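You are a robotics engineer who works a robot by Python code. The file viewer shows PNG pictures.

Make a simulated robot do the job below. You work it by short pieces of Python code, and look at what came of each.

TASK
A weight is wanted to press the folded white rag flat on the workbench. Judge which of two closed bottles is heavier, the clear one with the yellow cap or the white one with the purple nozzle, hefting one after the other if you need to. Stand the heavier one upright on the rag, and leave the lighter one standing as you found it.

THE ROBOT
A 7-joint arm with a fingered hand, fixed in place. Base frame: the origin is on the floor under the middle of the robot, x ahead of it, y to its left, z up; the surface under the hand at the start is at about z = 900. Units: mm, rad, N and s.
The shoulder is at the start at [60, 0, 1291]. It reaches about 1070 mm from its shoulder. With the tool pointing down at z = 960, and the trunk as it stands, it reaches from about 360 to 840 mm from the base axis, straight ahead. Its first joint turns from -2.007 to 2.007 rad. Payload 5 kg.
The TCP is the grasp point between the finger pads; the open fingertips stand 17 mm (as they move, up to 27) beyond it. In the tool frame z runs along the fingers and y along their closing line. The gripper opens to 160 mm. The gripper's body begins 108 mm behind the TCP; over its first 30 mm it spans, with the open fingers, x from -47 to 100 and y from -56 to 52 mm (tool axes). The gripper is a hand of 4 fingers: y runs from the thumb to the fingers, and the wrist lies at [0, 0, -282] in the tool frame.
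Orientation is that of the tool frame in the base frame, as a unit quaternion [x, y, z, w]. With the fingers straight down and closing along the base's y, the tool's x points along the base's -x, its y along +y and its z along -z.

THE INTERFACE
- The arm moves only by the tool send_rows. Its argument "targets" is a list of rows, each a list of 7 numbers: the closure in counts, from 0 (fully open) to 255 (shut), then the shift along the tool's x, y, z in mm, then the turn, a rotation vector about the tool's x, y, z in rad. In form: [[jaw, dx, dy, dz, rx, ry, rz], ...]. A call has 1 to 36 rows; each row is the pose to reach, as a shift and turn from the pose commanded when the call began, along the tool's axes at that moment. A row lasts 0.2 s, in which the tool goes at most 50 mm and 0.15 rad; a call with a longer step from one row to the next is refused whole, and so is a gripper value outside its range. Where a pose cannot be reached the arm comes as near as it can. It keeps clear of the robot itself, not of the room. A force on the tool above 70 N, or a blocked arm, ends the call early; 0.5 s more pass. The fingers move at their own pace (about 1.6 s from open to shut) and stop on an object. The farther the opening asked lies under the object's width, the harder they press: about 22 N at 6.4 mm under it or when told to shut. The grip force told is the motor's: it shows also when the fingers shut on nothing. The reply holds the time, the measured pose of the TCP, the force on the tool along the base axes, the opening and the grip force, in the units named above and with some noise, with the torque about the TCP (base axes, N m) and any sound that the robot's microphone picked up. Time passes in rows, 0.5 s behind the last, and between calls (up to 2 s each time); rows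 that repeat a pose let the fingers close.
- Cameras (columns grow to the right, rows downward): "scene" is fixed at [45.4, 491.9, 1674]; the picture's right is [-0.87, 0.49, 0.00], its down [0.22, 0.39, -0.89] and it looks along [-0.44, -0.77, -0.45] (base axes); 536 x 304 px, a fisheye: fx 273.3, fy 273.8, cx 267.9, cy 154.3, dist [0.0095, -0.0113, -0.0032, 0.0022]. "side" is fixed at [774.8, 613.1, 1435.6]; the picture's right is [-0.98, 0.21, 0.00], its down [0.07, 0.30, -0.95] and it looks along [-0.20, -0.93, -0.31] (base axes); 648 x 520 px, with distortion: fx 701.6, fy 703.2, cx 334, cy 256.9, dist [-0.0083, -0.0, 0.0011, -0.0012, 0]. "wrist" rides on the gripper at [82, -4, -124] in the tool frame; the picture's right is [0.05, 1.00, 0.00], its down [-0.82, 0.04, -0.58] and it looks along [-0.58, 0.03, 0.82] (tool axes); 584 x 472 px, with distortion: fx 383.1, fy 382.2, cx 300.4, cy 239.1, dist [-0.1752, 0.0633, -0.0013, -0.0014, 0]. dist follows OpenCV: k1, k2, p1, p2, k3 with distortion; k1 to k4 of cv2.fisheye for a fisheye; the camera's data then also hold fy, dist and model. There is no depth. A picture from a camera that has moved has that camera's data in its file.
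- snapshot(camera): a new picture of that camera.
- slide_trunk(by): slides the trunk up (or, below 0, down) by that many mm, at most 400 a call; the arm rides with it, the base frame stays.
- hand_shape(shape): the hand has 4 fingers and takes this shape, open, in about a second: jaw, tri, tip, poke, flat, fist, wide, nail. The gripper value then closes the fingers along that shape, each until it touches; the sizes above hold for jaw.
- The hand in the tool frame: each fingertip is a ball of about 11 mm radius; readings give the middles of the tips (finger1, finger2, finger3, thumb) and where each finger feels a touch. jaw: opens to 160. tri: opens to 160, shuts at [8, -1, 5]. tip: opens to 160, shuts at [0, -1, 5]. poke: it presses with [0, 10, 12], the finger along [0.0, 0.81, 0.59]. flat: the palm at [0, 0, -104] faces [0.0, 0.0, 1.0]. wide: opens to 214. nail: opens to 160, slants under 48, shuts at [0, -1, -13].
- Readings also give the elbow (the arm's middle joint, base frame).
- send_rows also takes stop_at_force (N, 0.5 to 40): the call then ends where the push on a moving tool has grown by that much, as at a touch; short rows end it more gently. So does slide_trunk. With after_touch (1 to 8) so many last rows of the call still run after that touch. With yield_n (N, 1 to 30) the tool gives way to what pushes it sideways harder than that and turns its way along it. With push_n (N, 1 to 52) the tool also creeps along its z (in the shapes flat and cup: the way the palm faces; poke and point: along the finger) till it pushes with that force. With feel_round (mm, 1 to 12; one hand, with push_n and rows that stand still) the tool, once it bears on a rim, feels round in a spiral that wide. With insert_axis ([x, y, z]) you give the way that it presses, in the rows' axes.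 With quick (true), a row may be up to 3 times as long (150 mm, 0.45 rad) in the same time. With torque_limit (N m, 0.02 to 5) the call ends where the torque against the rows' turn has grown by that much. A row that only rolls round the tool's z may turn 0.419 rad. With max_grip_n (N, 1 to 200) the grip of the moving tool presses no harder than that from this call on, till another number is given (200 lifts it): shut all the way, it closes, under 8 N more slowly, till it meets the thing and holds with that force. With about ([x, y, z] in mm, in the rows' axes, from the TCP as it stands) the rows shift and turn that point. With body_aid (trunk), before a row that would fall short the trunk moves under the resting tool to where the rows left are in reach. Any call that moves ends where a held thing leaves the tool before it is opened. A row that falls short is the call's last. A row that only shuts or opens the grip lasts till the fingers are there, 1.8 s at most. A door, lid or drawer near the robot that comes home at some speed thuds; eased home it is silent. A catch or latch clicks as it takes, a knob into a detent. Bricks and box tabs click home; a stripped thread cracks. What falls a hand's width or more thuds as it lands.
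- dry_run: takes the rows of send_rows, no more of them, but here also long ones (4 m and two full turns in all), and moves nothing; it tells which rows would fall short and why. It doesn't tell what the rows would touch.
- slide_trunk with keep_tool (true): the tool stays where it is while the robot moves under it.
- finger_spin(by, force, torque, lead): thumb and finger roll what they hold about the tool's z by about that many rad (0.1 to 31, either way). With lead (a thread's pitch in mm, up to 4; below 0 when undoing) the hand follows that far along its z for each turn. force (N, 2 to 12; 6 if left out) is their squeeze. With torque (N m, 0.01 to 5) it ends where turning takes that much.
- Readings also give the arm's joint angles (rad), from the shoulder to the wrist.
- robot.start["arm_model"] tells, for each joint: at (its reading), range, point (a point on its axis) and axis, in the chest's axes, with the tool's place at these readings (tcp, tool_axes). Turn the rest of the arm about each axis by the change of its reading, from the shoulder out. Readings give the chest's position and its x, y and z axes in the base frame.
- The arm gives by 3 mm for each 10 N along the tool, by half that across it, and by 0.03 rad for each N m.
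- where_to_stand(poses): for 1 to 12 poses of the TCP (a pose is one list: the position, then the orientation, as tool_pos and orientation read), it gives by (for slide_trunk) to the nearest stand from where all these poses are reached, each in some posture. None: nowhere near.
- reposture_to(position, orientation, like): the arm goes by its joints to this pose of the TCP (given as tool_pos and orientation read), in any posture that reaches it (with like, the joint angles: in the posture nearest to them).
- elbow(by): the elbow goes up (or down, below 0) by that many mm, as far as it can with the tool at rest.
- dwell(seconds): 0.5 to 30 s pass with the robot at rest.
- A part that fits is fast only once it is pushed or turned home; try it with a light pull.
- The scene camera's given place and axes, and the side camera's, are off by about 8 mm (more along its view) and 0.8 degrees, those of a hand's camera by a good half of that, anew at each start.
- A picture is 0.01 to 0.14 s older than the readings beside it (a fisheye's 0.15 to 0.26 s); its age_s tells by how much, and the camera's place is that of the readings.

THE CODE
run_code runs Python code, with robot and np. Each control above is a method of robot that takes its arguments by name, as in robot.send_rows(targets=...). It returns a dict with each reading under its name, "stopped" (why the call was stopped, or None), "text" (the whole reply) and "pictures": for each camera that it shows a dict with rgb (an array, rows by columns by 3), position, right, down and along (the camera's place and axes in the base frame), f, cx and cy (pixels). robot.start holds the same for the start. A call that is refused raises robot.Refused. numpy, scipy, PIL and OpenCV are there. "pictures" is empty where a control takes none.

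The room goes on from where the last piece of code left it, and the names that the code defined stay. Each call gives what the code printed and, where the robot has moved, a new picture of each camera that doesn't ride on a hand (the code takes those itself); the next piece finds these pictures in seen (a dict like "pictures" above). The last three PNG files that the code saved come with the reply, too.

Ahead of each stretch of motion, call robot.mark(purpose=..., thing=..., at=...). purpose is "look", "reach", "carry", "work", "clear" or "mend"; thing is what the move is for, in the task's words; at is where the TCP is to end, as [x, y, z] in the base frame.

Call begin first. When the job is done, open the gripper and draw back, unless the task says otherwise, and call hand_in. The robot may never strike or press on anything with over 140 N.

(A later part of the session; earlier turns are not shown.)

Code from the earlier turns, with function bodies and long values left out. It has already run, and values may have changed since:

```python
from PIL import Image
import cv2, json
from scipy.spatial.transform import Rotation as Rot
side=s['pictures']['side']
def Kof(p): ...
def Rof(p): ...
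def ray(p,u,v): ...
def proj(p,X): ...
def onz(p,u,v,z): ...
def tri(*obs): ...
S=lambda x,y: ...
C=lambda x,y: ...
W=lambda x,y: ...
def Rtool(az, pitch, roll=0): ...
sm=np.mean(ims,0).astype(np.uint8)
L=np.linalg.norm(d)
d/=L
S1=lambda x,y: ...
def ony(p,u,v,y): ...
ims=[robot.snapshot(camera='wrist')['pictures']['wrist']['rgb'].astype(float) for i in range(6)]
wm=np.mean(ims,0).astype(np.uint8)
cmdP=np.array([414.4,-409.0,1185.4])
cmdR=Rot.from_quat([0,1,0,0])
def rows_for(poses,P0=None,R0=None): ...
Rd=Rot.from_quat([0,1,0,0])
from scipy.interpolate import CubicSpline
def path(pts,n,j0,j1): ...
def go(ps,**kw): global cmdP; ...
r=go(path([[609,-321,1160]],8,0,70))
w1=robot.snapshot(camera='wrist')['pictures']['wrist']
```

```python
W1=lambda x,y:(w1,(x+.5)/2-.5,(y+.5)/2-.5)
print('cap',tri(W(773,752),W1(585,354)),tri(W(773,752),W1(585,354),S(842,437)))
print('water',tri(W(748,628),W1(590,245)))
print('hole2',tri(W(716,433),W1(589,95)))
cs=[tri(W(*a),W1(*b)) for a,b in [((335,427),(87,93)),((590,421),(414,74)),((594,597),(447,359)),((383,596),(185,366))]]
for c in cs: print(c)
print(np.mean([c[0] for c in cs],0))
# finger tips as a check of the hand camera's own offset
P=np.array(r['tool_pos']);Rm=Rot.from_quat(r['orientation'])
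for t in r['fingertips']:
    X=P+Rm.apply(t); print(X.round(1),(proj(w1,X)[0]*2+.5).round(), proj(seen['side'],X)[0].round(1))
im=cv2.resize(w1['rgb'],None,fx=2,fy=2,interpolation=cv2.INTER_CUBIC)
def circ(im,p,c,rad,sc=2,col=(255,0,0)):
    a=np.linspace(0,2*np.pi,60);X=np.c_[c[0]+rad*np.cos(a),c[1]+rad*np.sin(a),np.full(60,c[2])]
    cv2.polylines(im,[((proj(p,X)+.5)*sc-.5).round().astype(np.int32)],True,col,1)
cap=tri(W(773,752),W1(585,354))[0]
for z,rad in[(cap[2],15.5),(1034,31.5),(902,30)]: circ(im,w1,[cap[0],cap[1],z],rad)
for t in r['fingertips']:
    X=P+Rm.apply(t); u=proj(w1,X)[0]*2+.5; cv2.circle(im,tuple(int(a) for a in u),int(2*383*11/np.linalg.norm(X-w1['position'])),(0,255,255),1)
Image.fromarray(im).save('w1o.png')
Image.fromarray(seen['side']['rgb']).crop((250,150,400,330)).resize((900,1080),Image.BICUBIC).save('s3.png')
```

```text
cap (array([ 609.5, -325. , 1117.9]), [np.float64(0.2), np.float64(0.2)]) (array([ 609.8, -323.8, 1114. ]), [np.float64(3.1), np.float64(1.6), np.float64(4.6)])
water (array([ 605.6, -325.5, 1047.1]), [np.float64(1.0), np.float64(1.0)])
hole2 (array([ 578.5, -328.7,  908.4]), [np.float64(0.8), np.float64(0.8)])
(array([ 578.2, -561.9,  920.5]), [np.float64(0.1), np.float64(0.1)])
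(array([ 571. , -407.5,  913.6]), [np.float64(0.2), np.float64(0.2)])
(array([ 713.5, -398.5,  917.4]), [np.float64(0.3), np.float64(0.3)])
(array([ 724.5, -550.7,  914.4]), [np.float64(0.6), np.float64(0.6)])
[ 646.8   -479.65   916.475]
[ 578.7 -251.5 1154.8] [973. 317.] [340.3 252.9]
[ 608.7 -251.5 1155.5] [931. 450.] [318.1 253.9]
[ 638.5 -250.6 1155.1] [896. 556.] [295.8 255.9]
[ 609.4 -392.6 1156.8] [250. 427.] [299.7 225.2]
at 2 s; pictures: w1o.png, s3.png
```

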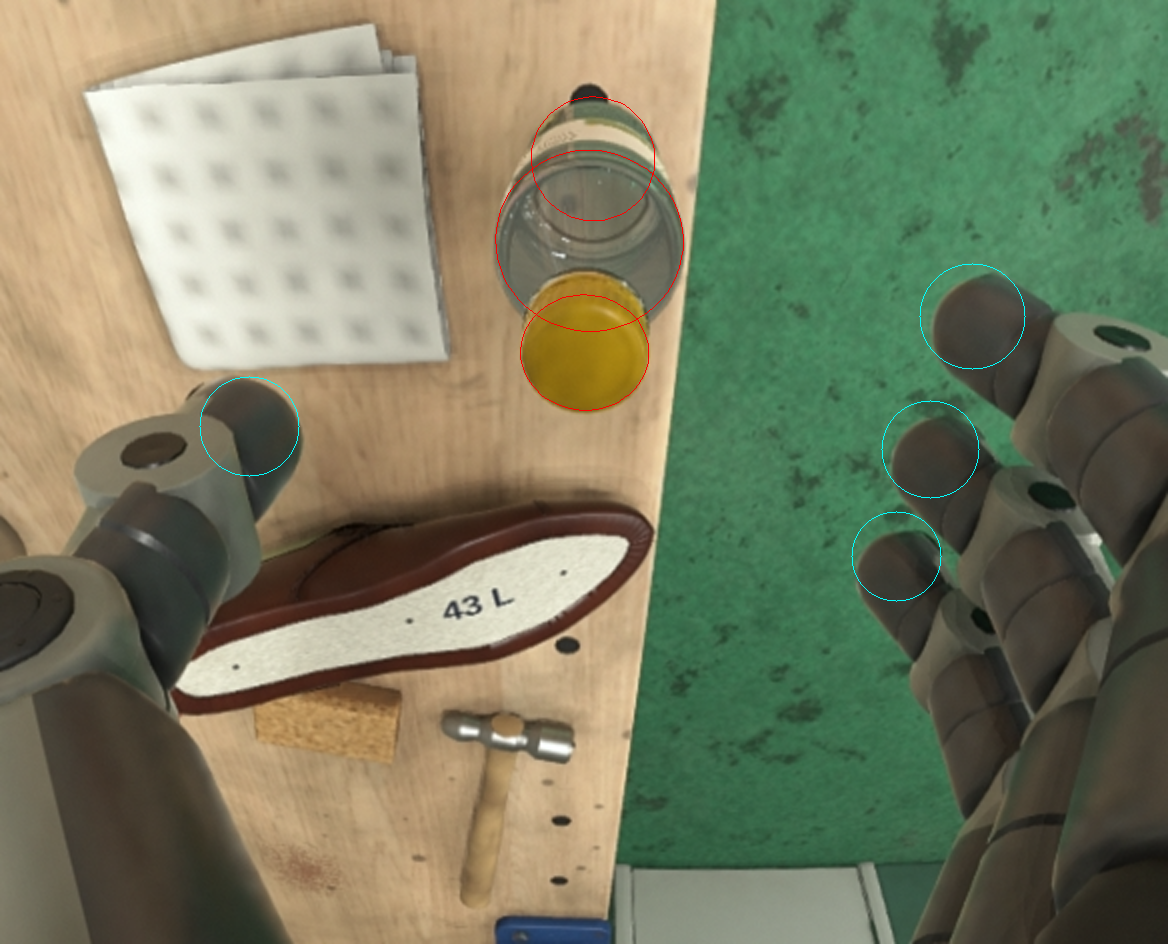

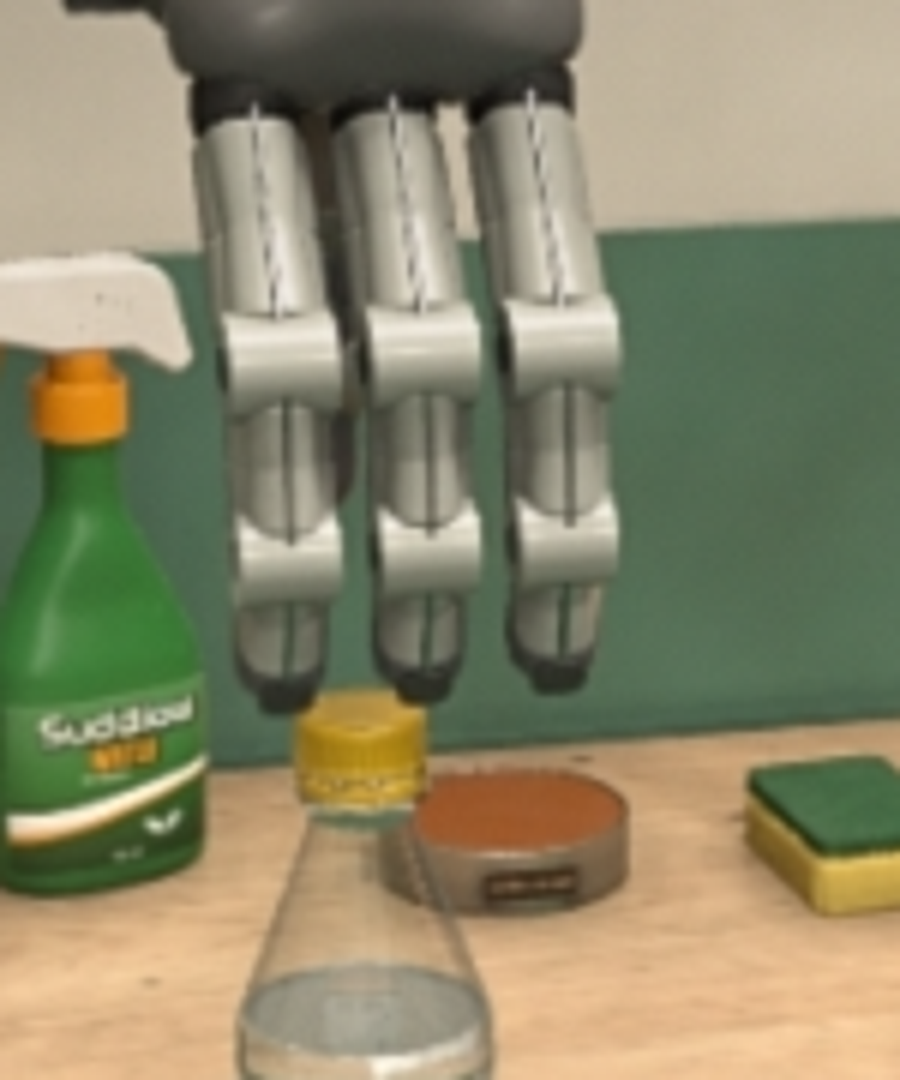

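```python
robot.mark(purpose='reach',thing='clear bottle with the yellow cap',at=[609,-323.5,1026])
ps=path([[609,-323.5,1026]],7,70,100)
r=go(ps)
w2=robot.snapshot(camera='wrist')['pictures']['wrist']
Image.fromarray(w2['rgb']).resize((1168,944),Image.LANCZOS).save('w2.png')
sd=robot.snapshot(camera='side')['pictures']['side']
Image.fromarray(sd['rgb']).crop((220,210,420,430)).resize((1000,1100),Image.BICUBIC).save('s3.png')
```

```text
time: 4.0
tool_pos: [608.8, -324.1, 1027.6]
orientation: [0.0, 1.0, -0.001, 0.0]
contact_force: [-0.5, -0.2, -0.2]
torque: [0.0, -0.01, 0.03]
width: 93.5
finger_force: 0.1
shape: jaw
fingertips: [[30.3, 55.3, 6.5], [0.2, 56.2, 5.6], [-29.2, 55.6, 6.8], [-0.4, -58.0, 5.1]]
joint angles: [0.761, 0.845, 0.347, 1.442, -0.614, 1.068, -2.178]
elbow: [297.5, -204.3, 1520.4]
joints allow a turn about the tool's z of: [6.283, -1.047]
trunk travel left (down, up): [-900.0, 90.0]
chest position: [0.8, -0.1, 1291.3]
chest axes: [[1.0, 0.0, -0.0001], [0.0, 1.0, 0.0001], [0.0001, -0.0001, 1.0]]
at 4 s; pictures: scene, side, w2.png, s3.png
```

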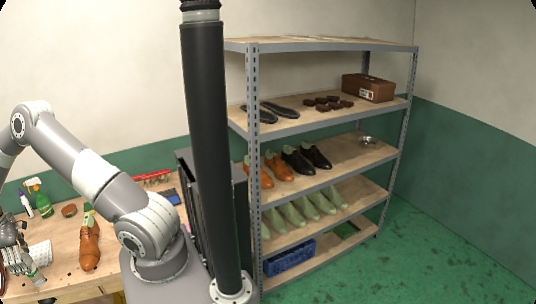

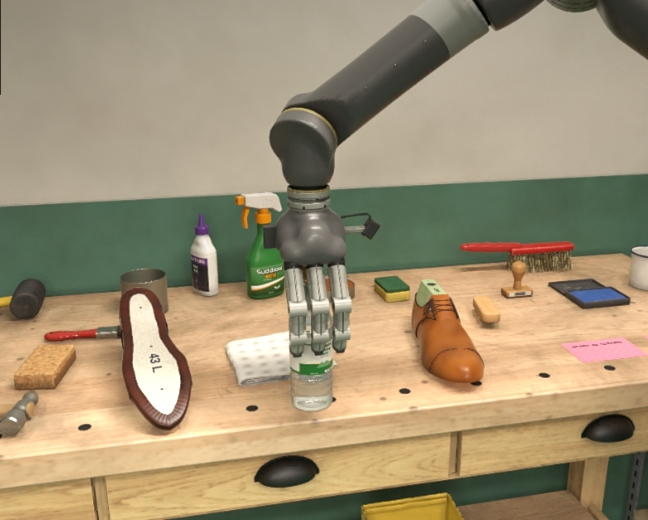

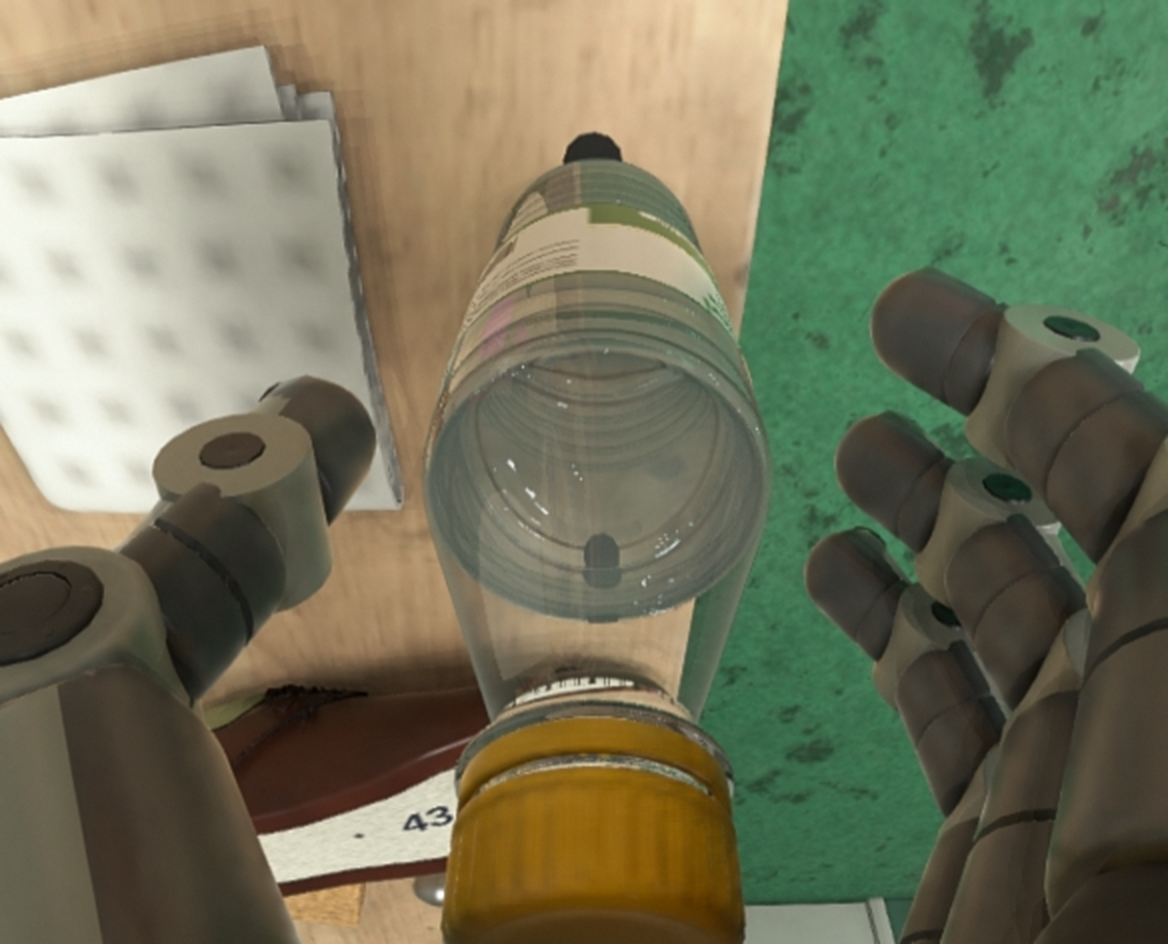

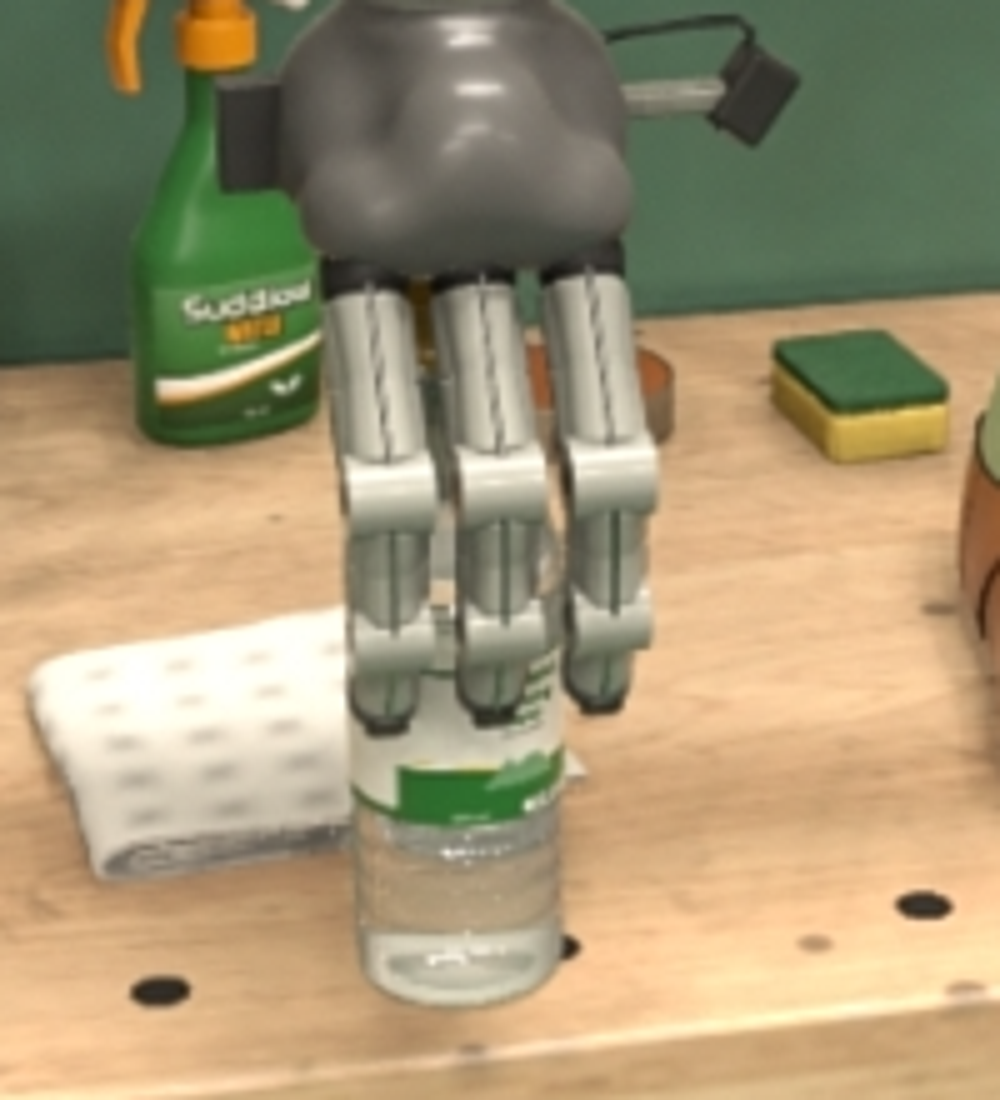

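```python
r=go([(255,cmdP.copy(),cmdR)],max_grip_n=16)
w3=robot.snapshot(camera='wrist')['pictures']['wrist']
Image.fromarray(w3['rgb']).resize((1168,944),Image.LANCZOS).save('w3.png')
```

```text
time: 6.1
tool_pos: [608.7, -324.2, 1028.0]
orientation: [0.0, 1.0, -0.001, 0.0]
contact_force: [0.3, 0.1, 0.2]
mean force: [0.16, -0.16, 0.01]
torque: [0.02, 0.01, 0.0]
width: 55.1
finger_force: 0.0
shape: jaw
fingertips: [[30.3, 30.1, 5.9], [-0.3, 39.6, 5.6], [-29.6, 29.9, 6.2], [-0.5, -46.0, 3.6]]
joint angles: [0.761, 0.843, 0.347, 1.443, -0.614, 1.066, -2.178]
elbow: [296.1, -207.1, 1521.1]
joints allow a turn about the tool's z of: [6.283, -1.047]
trunk travel left (down, up): [-900.0, 90.0]
chest position: [0.8, 0.0, 1291.3]
chest axes: [[1.0, 0.0, -0.0001], [0.0, 1.0, 0.0001], [0.0001, -0.0001, 1.0]]
at 6 s; pictures: scene, side, w3.png
```

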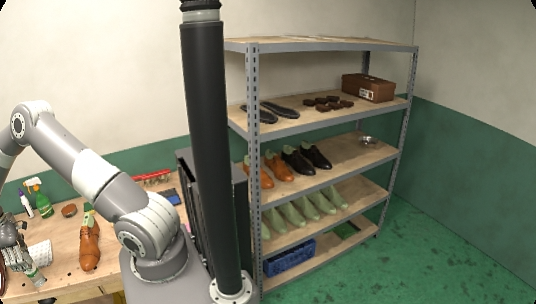

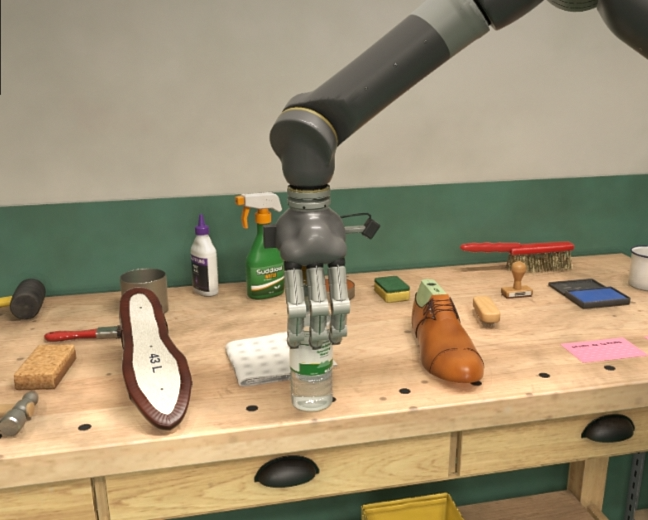

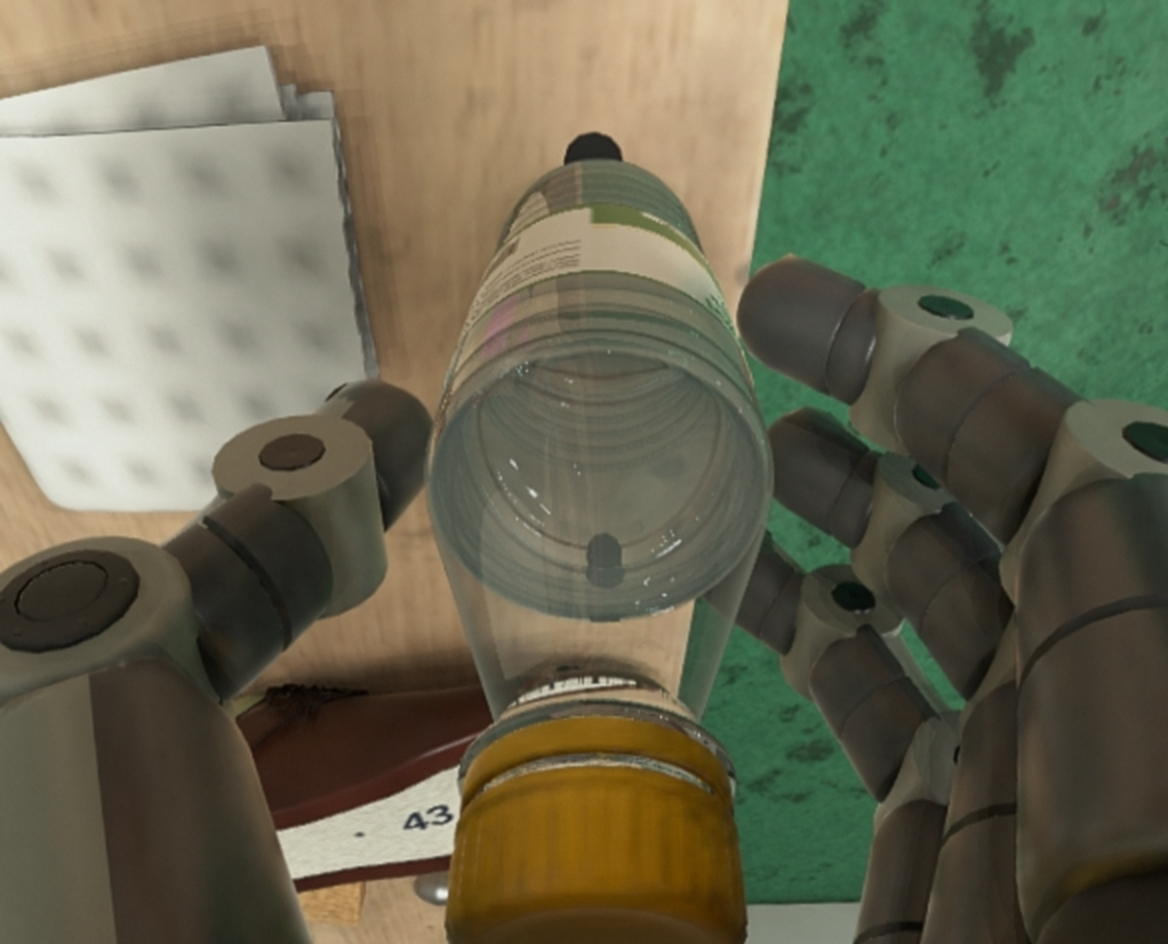

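```python
r=robot.dwell(seconds=0.5); print(r['text'])
```

```text
time: 6.6
tool_pos: [608.8, -323.6, 1028.1]
orientation: [0.0, 1.0, -0.001, 0.0]
contact_force: [0.5, 0.4, -0.2]
mean force: [-0.37, 0.46, 0.15]
torque: [0.04, -0.02, -0.01]
width: 51.0
finger_force: 5.3
shape: jaw
fingertips: [[30.2, 24.5, 6.6], [-0.3, 39.6, 5.6], [-29.9, 23.3, 7.2], [-0.5, -46.0, 3.6]]
touch: [[24.0, 18.3, 6.3], -, [-22.4, 16.9, 6.9], [1.7, -33.5, 3.4]]
joint angles: [0.761, 0.843, 0.347, 1.443, -0.613, 1.068, -2.178]
elbow: [298.4, -208.9, 1520.6]
trunk travel left (down, up): [-900.0, 90.0]
chest position: [0.8, 0.2, 1291.3]
chest axes: [[1.0, 0.0001, -0.0001], [-0.0001, 1.0, -0.0001], [0.0001, 0.0001, 1.0]]
at 7 s; pictures: scene, side
```

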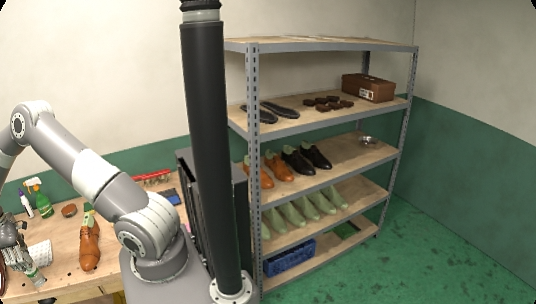

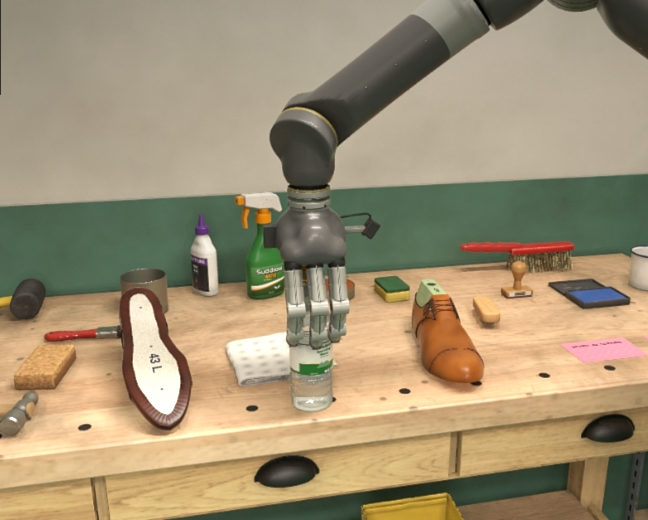

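```python
r=robot.dwell(seconds=0.5); print(r['finger_force'],r['width'])
if r['finger_force']>10:
    robot.mark(purpose='carry',thing='clear bottle with the yellow cap',at=[609,-323.5,1071])
    ps=path([[609,-323.5,1071]],5,255,255); ps+= [ps[-1]]*4
    r=go(ps)
    w4=robot.snapshot(camera='wrist')['pictures']['wrist']
    Image.fromarray(w4['rgb']).resize((1168,944),Image.LANCZOS).save('w4.png')
else: print(r['text'])
```

```text
16.1 48.2
time: 9.1
tool_pos: [609.9, -325.2, 1072.8]
orientation: [0.0, 1.0, 0.0, 0.0]
contact_force: [1.1, 0.2, -4.2]
mean force: [0.07, -0.27, -4.24]
torque: [0.01, 0.03, -0.02]
width: 46.2
finger_force: 16.0
shape: jaw
fingertips: [[29.6, 23.2, 6.6], [-1.0, 36.8, 5.7], [-29.8, 20.1, 6.4], [0.3, -41.9, 3.8]]
touch: [[25.8, 18.0, 6.1], [-1.0, 27.4, 5.9], [-24.0, 15.0, 5.7], [0.4, -32.1, 3.6]]
joint angles: [0.768, 0.78, 0.358, 1.429, -0.614, 1.157, -2.225]
elbow: [283.3, -196.2, 1539.8]
joints allow a turn about the tool's z of: [6.283, -0.873]
trunk travel left (down, up): [-900.0, 90.0]
chest position: [1.1, -0.2, 1291.3]
chest axes: [[1.0, 0.0, -0.0003], [0.0, 1.0, 0.0002], [0.0003, -0.0002, 1.0]]
at 9 s; pictures: scene, side, w4.png
```

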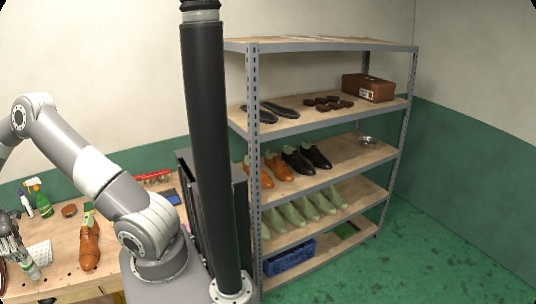

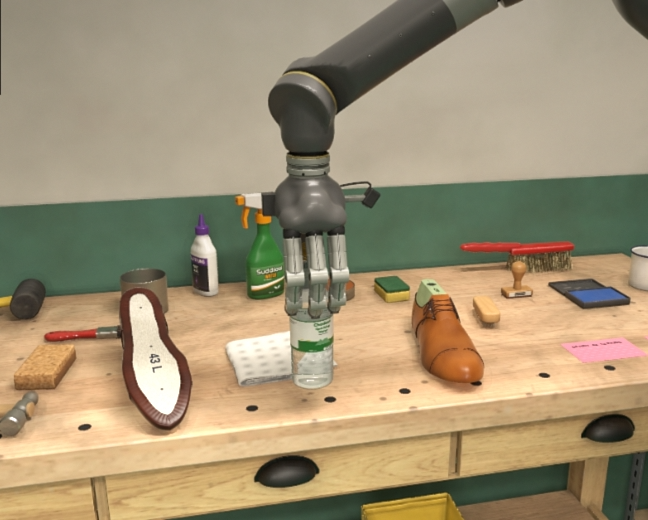

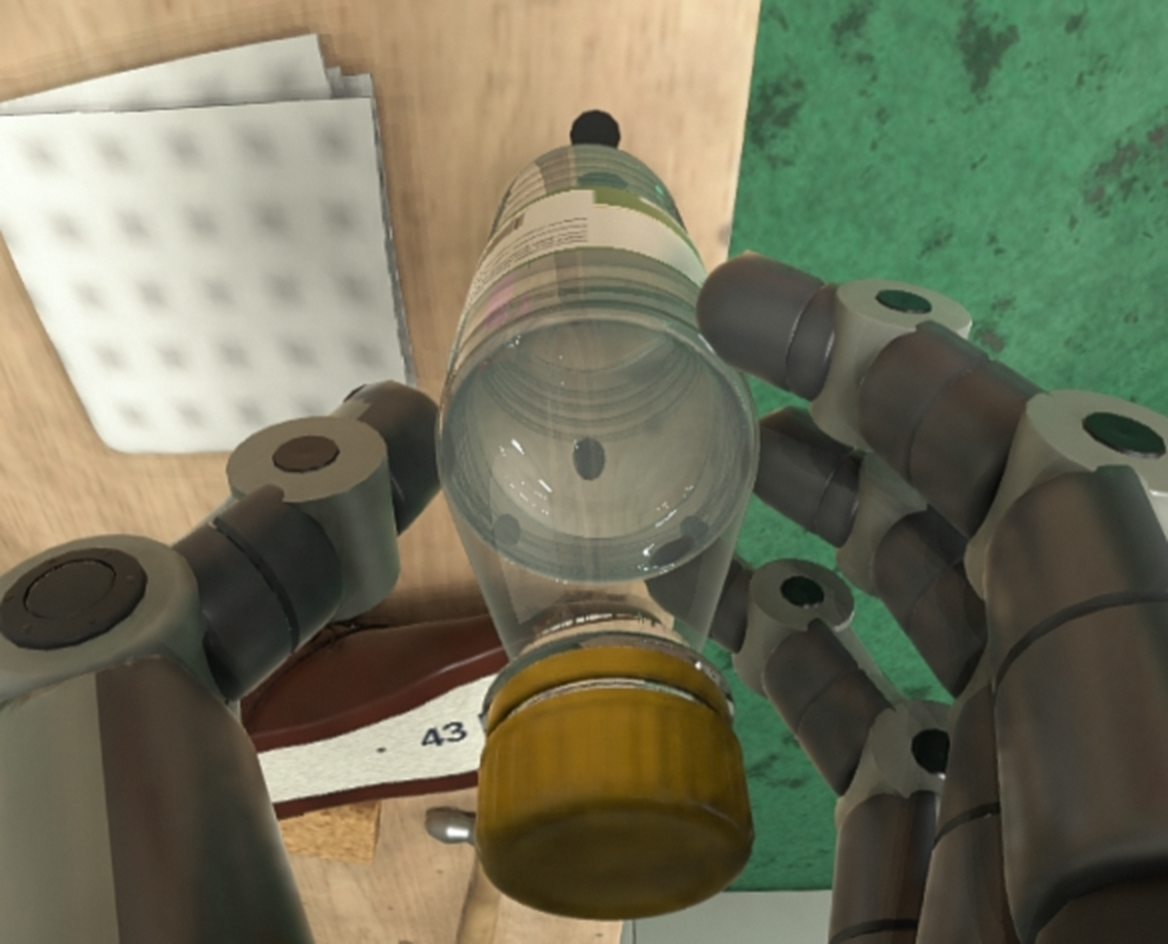

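```python
w5=robot.snapshot(camera='wrist')['pictures']['wrist']
def yellow(p):
    h=cv2.cvtColor(cv2.GaussianBlur(p['rgb'],(3,3),0),cv2.COLOR_RGB2HSV)
    m=((h[...,0]>12)&(h[...,0]<32)&(h[...,1]>170)).astype(np.uint8); m[:280]=0
    n,l,st,c=cv2.connectedComponentsWithStats(cv2.morphologyEx(m,cv2.MORPH_CLOSE,np.ones((9,9))))
    i=1+np.argmax(st[1:,4]); return st[i],c[i].round(1)
for p in (w3,w4,w5): print(yellow(p))
im=cv2.resize(w5['rgb'],None,fx=2,fy=2,interpolation=cv2.INTER_CUBIC)
im3=cv2.resize(w3['rgb'],None,fx=2,fy=2,interpolation=cv2.INTER_CUBIC)
for z,rad in[(1118,15.5),(1100,15.5),(1040,31),(908,29)]: 
    circ(im3,w3,[609.5,-325,z],rad)
    circ(im,w5,[610.5,-326,z+37],rad)
Image.fromarray(np.hstack([im3[:,300:900],im[:,300:900]])).save('w5.png')
sd=robot.snapshot(camera='side')['pictures']['side']
Image.fromarray(np.hstack([sm[220:420,260:370],sd['rgb'][220:420,260:370]])).resize((1320,1200),Image.BICUBIC).save('s3.png')
```

```text
(array([  224,   359,   148,   113, 14396], dtype=int32), array([298.1, 419.5]))
(array([  238,   324,   137,   135, 13149], dtype=int32), array([303.9, 385.8]))
(array([  238,   324,   137,   135, 13615], dtype=int32), array([304.1, 387.4]))
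at 9 s; pictures: w5.png, s3.png
```

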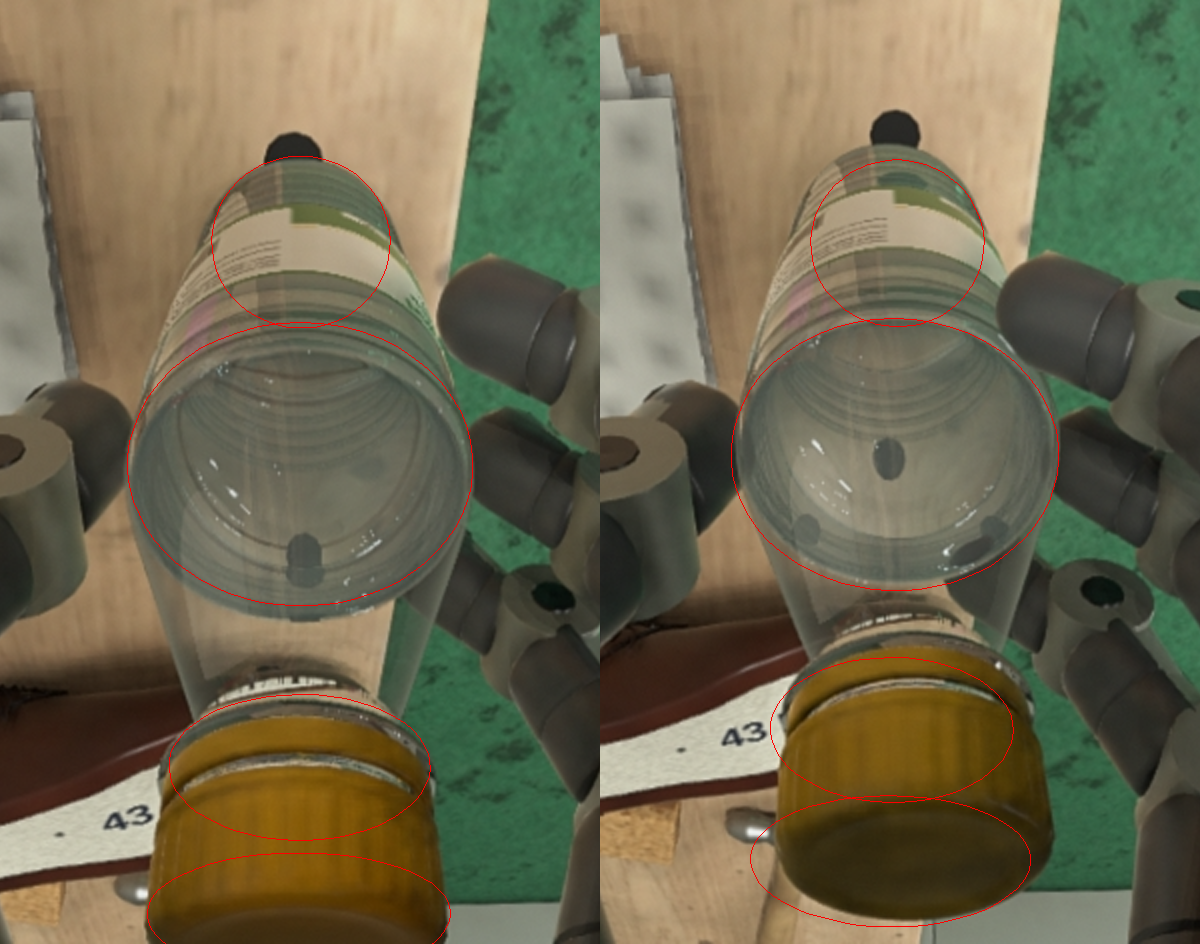

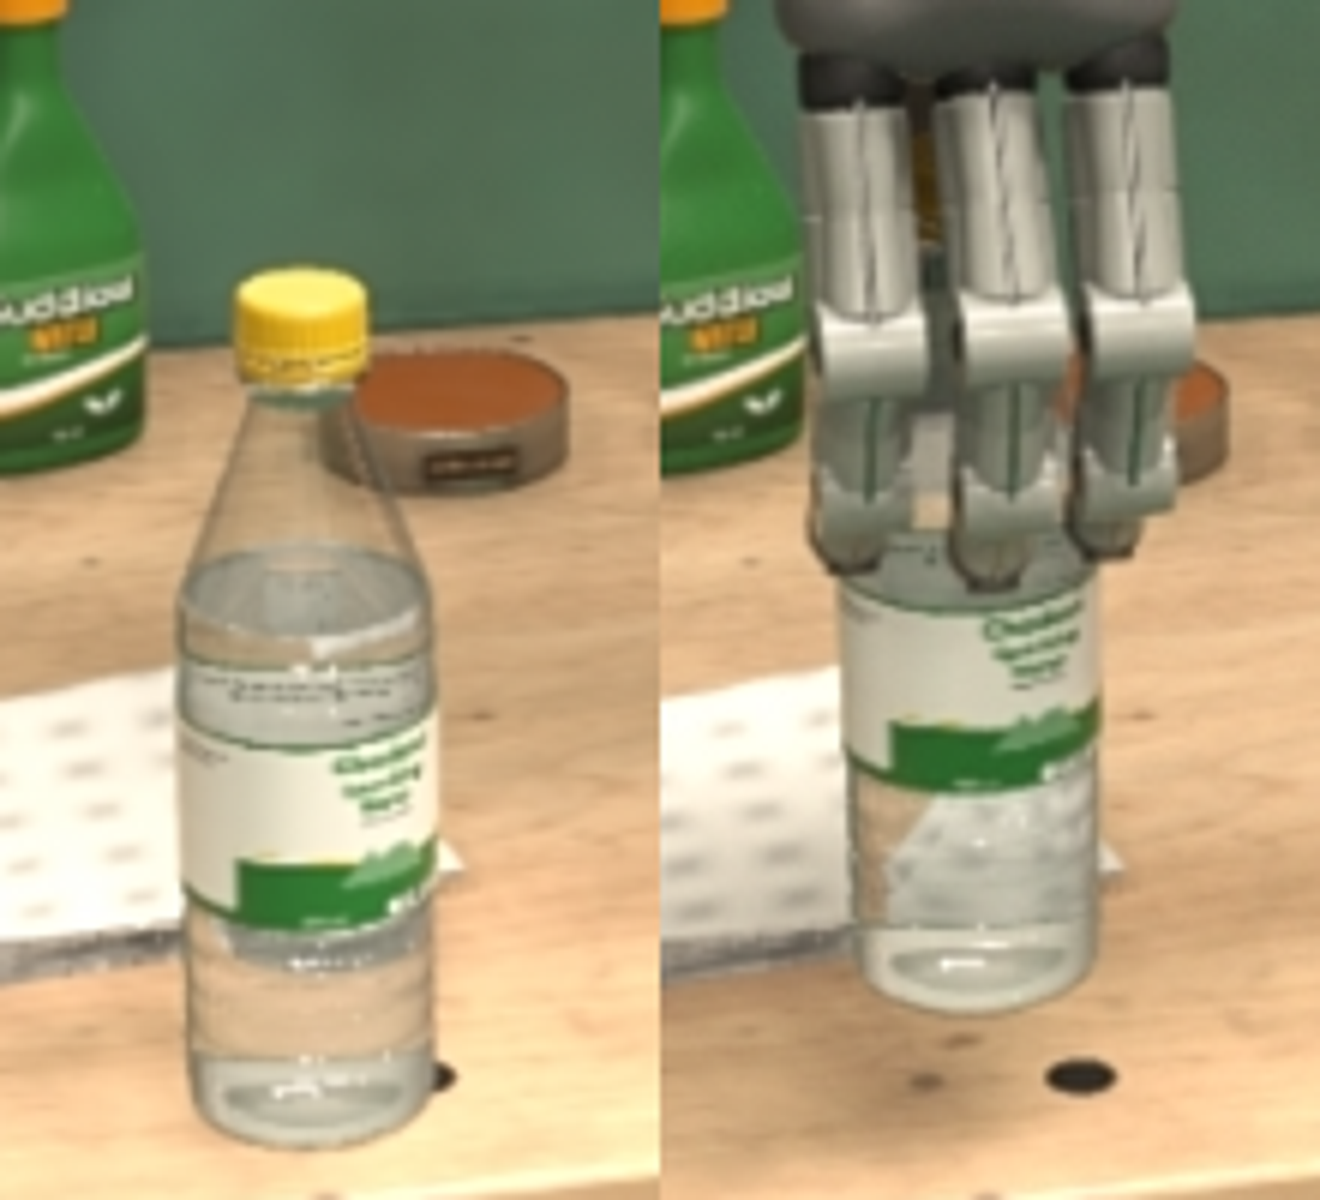

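```python
robot.mark(purpose='carry',thing='clear bottle with the yellow cap, onto the folded white rag',at=[648,-478,1040])
ps=path([[630,-405,1075],[648,-478,1062]],9,255,255)
print(robot.dry_run(targets=rows_for(ps+[(255,[648,-478,1030],cmdR)]))['text'])
r=go(ps)
w6=robot.snapshot(camera='wrist')['pictures']['wrist']
print(yellow(w6))
Image.fromarray(w6['rgb']).resize((1168,944),Image.LANCZOS).save('w6.png')
sd=robot.snapshot(camera='side')['pictures']['side']
Image.fromarray(sd['rgb']).crop((190,210,390,410)).resize((1000,1000),Image.BICUBIC).save('s3.png')
```

```text
every row is in reach
fingertips at the last pose, as now bent (base frame): [[618.0, -454.0, 1025.0], [648.0, -441.0, 1026.0], [678.0, -458.0, 1026.0], [648.0, -520.0, 1028.0]]
time: 11.4
tool_pos: [647.4, -478.7, 1064.0]
orientation: [0.0, 1.0, 0.0, 0.0]
contact_force: [-0.3, 0.1, -4.9]
torque: [0.02, -0.03, -0.03]
width: 46.7
finger_force: 15.8
shape: jaw
fingertips: [[30.2, 24.1, 5.7], [-1.0, 36.8, 5.7], [-29.8, 20.1, 6.4], [0.3, -41.9, 3.8]]
touch: [[26.0, 18.9, 5.9], [-0.9, 28.1, 6.6], [-24.3, 15.8, 5.4], [0.4, -32.5, 3.5]]
joint angles: [0.78, 1.157, 0.278, 0.703, -0.721, 1.555, -2.623]
elbow: [329.2, -251.4, 1413.2]
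joints allow a turn about the tool's z of: [5.934, -0.349]
trunk travel left (down, up): [-900.0, 90.0]
chest position: [1.1, -0.3, 1291.3]
chest axes: [[1.0, 0.0, -0.0003], [0.0, 1.0, 0.0003], [0.0003, -0.0003, 1.0]]
(array([  238,   324,   136,   135, 14421], dtype=int32), array([303.7, 390.6]))
at 11 s; pictures: scene, side, w6.png, s3.png
```

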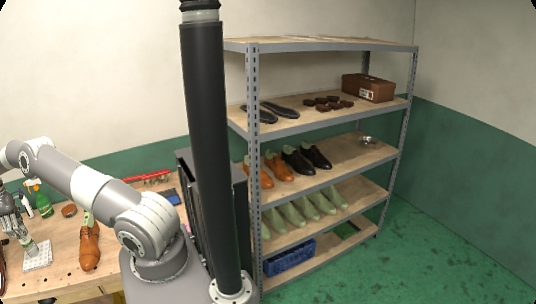

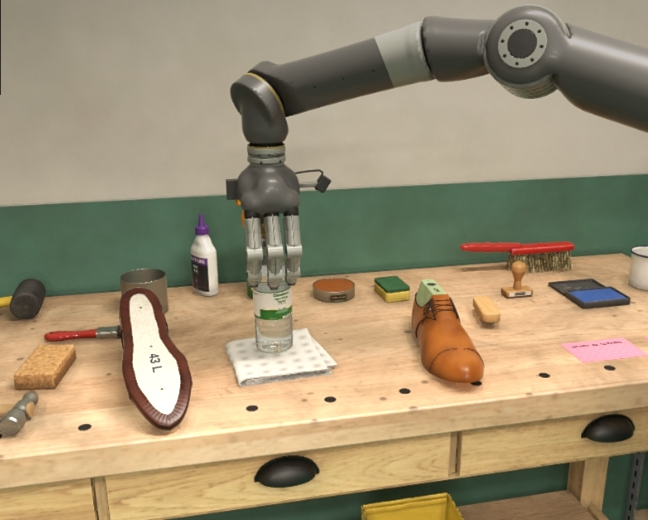

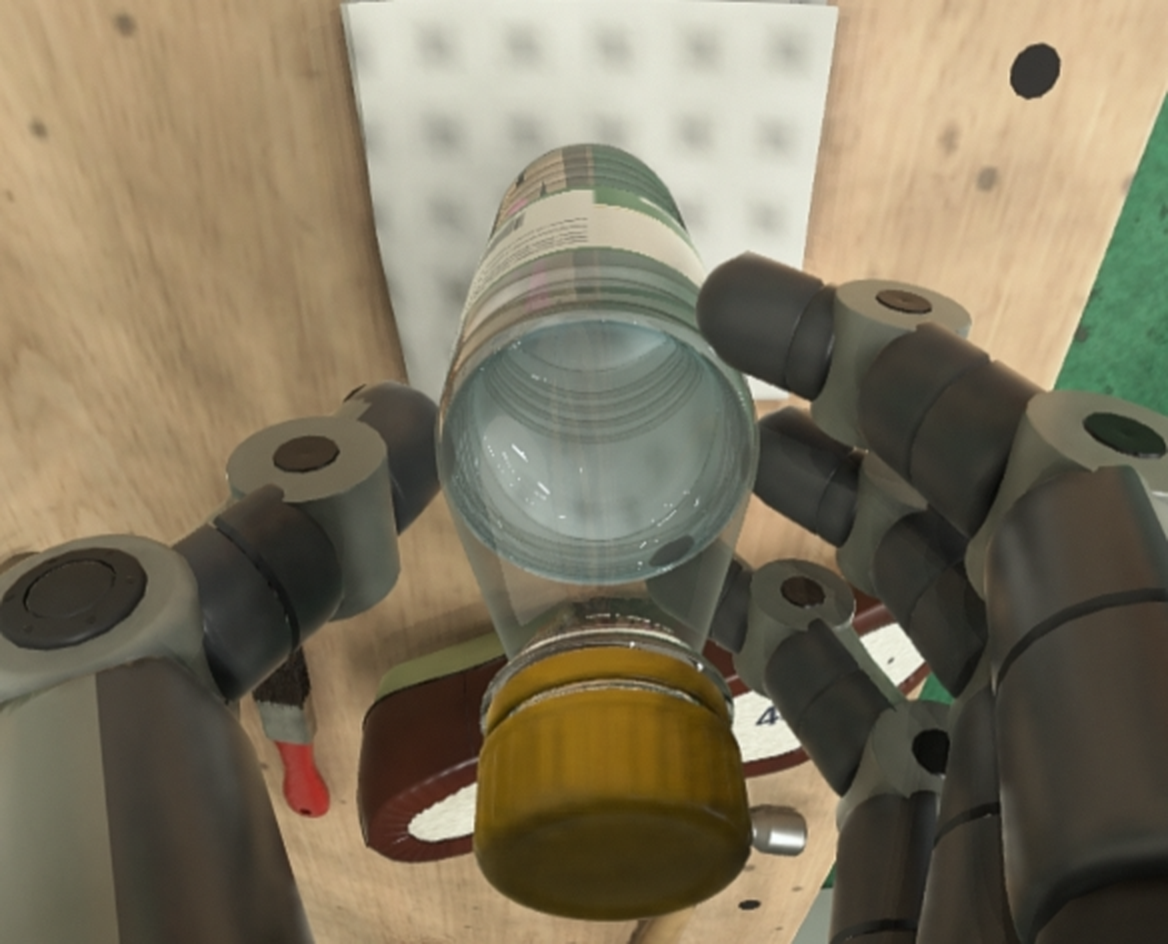

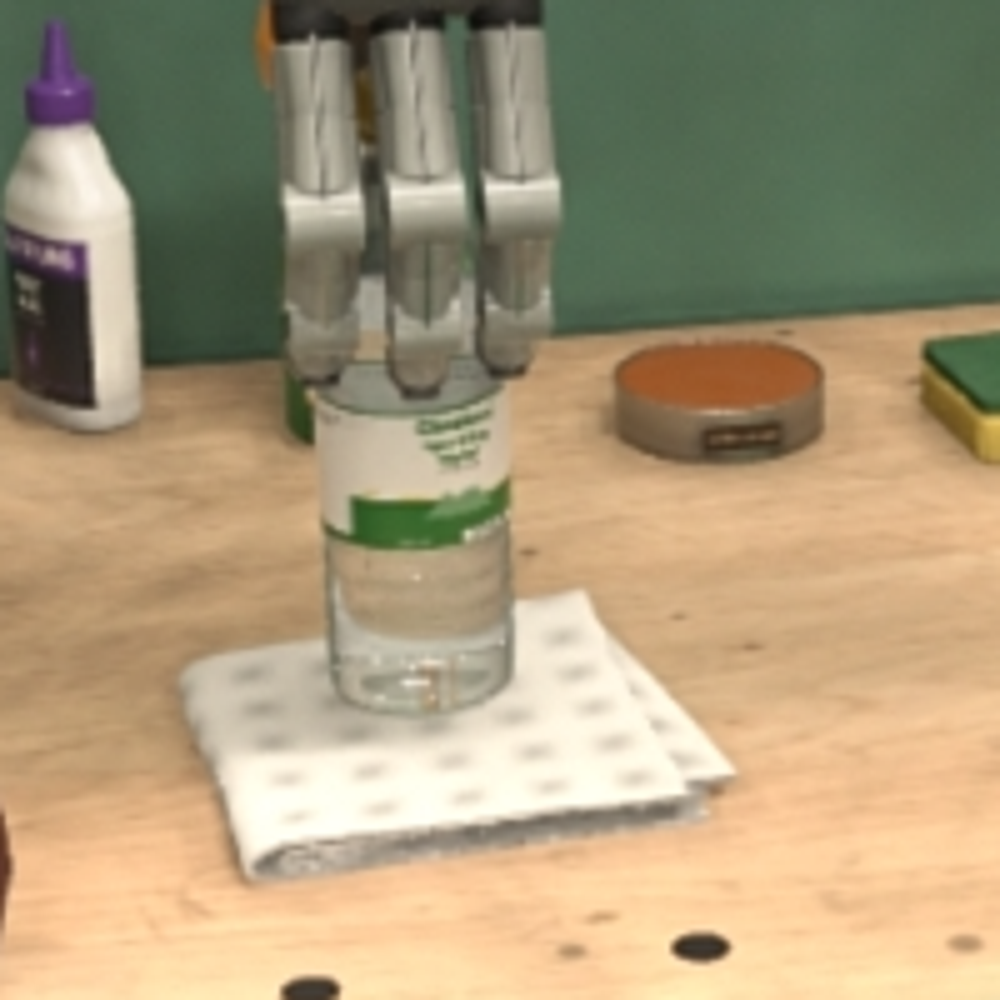

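```python
ps=[(255,np.array([648,-478,z]),cmdR) for z in [1058,1054,1051,1048,1045.5,1043,1041,1039,1037,1035,1033,1031]]
r=go(ps,stop_at_force=3.5)
w7=robot.snapshot(camera='wrist')['pictures']['wrist']
print(yellow(w7))
Image.fromarray(w7['rgb']).resize((1168,944),Image.LANCZOS).save('w7.png')
sd=robot.snapshot(camera='side')['pictures']['side']
Image.fromarray(sd['rgb']).crop((190,210,390,410)).resize((1000,1000),Image.BICUBIC).save('s3.png')
```

```text
time: 12.6
tool_pos: [648.2, -477.9, 1057.4]
orientation: [0.0, 1.0, 0.0, 0.0]
contact_force: [-0.1, -0.7, -2.8]
torque: [0.0, -0.01, -0.02]
width: 46.9
finger_force: 16.2
shape: jaw
fingertips: [[30.2, 24.1, 5.7], [-1.0, 36.8, 5.7], [-29.8, 20.1, 6.4], [0.3, -41.9, 3.8]]
touch: [[26.4, 18.8, 5.1], [-1.0, 27.6, 6.0], [-24.1, 15.0, 6.4], [0.9, -32.8, 4.0]]
joint angles: [0.778, 1.164, 0.278, 0.702, -0.717, 1.546, -2.618]
elbow: [332.3, -250.3, 1409.5]
joints allow a turn about the tool's z of: [5.934, -0.349]
trunk travel left (down, up): [-900.0, 90.0]
chest position: [0.9, -0.2, 1291.3]
chest axes: [[1.0, 0.0, -0.0002], [0.0, 1.0, 0.0002], [0.0002, -0.0002, 1.0]]
stopped in row 4: the force on the tool changed by as much as was asked; the commanded pose now lies on the row's line, as far along as the tool got
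(array([  237,   325,   136,   135, 14425], dtype=int32), array([302. , 391.1]))
at 13 s; pictures: scene, side, w7.png, s3.png
```

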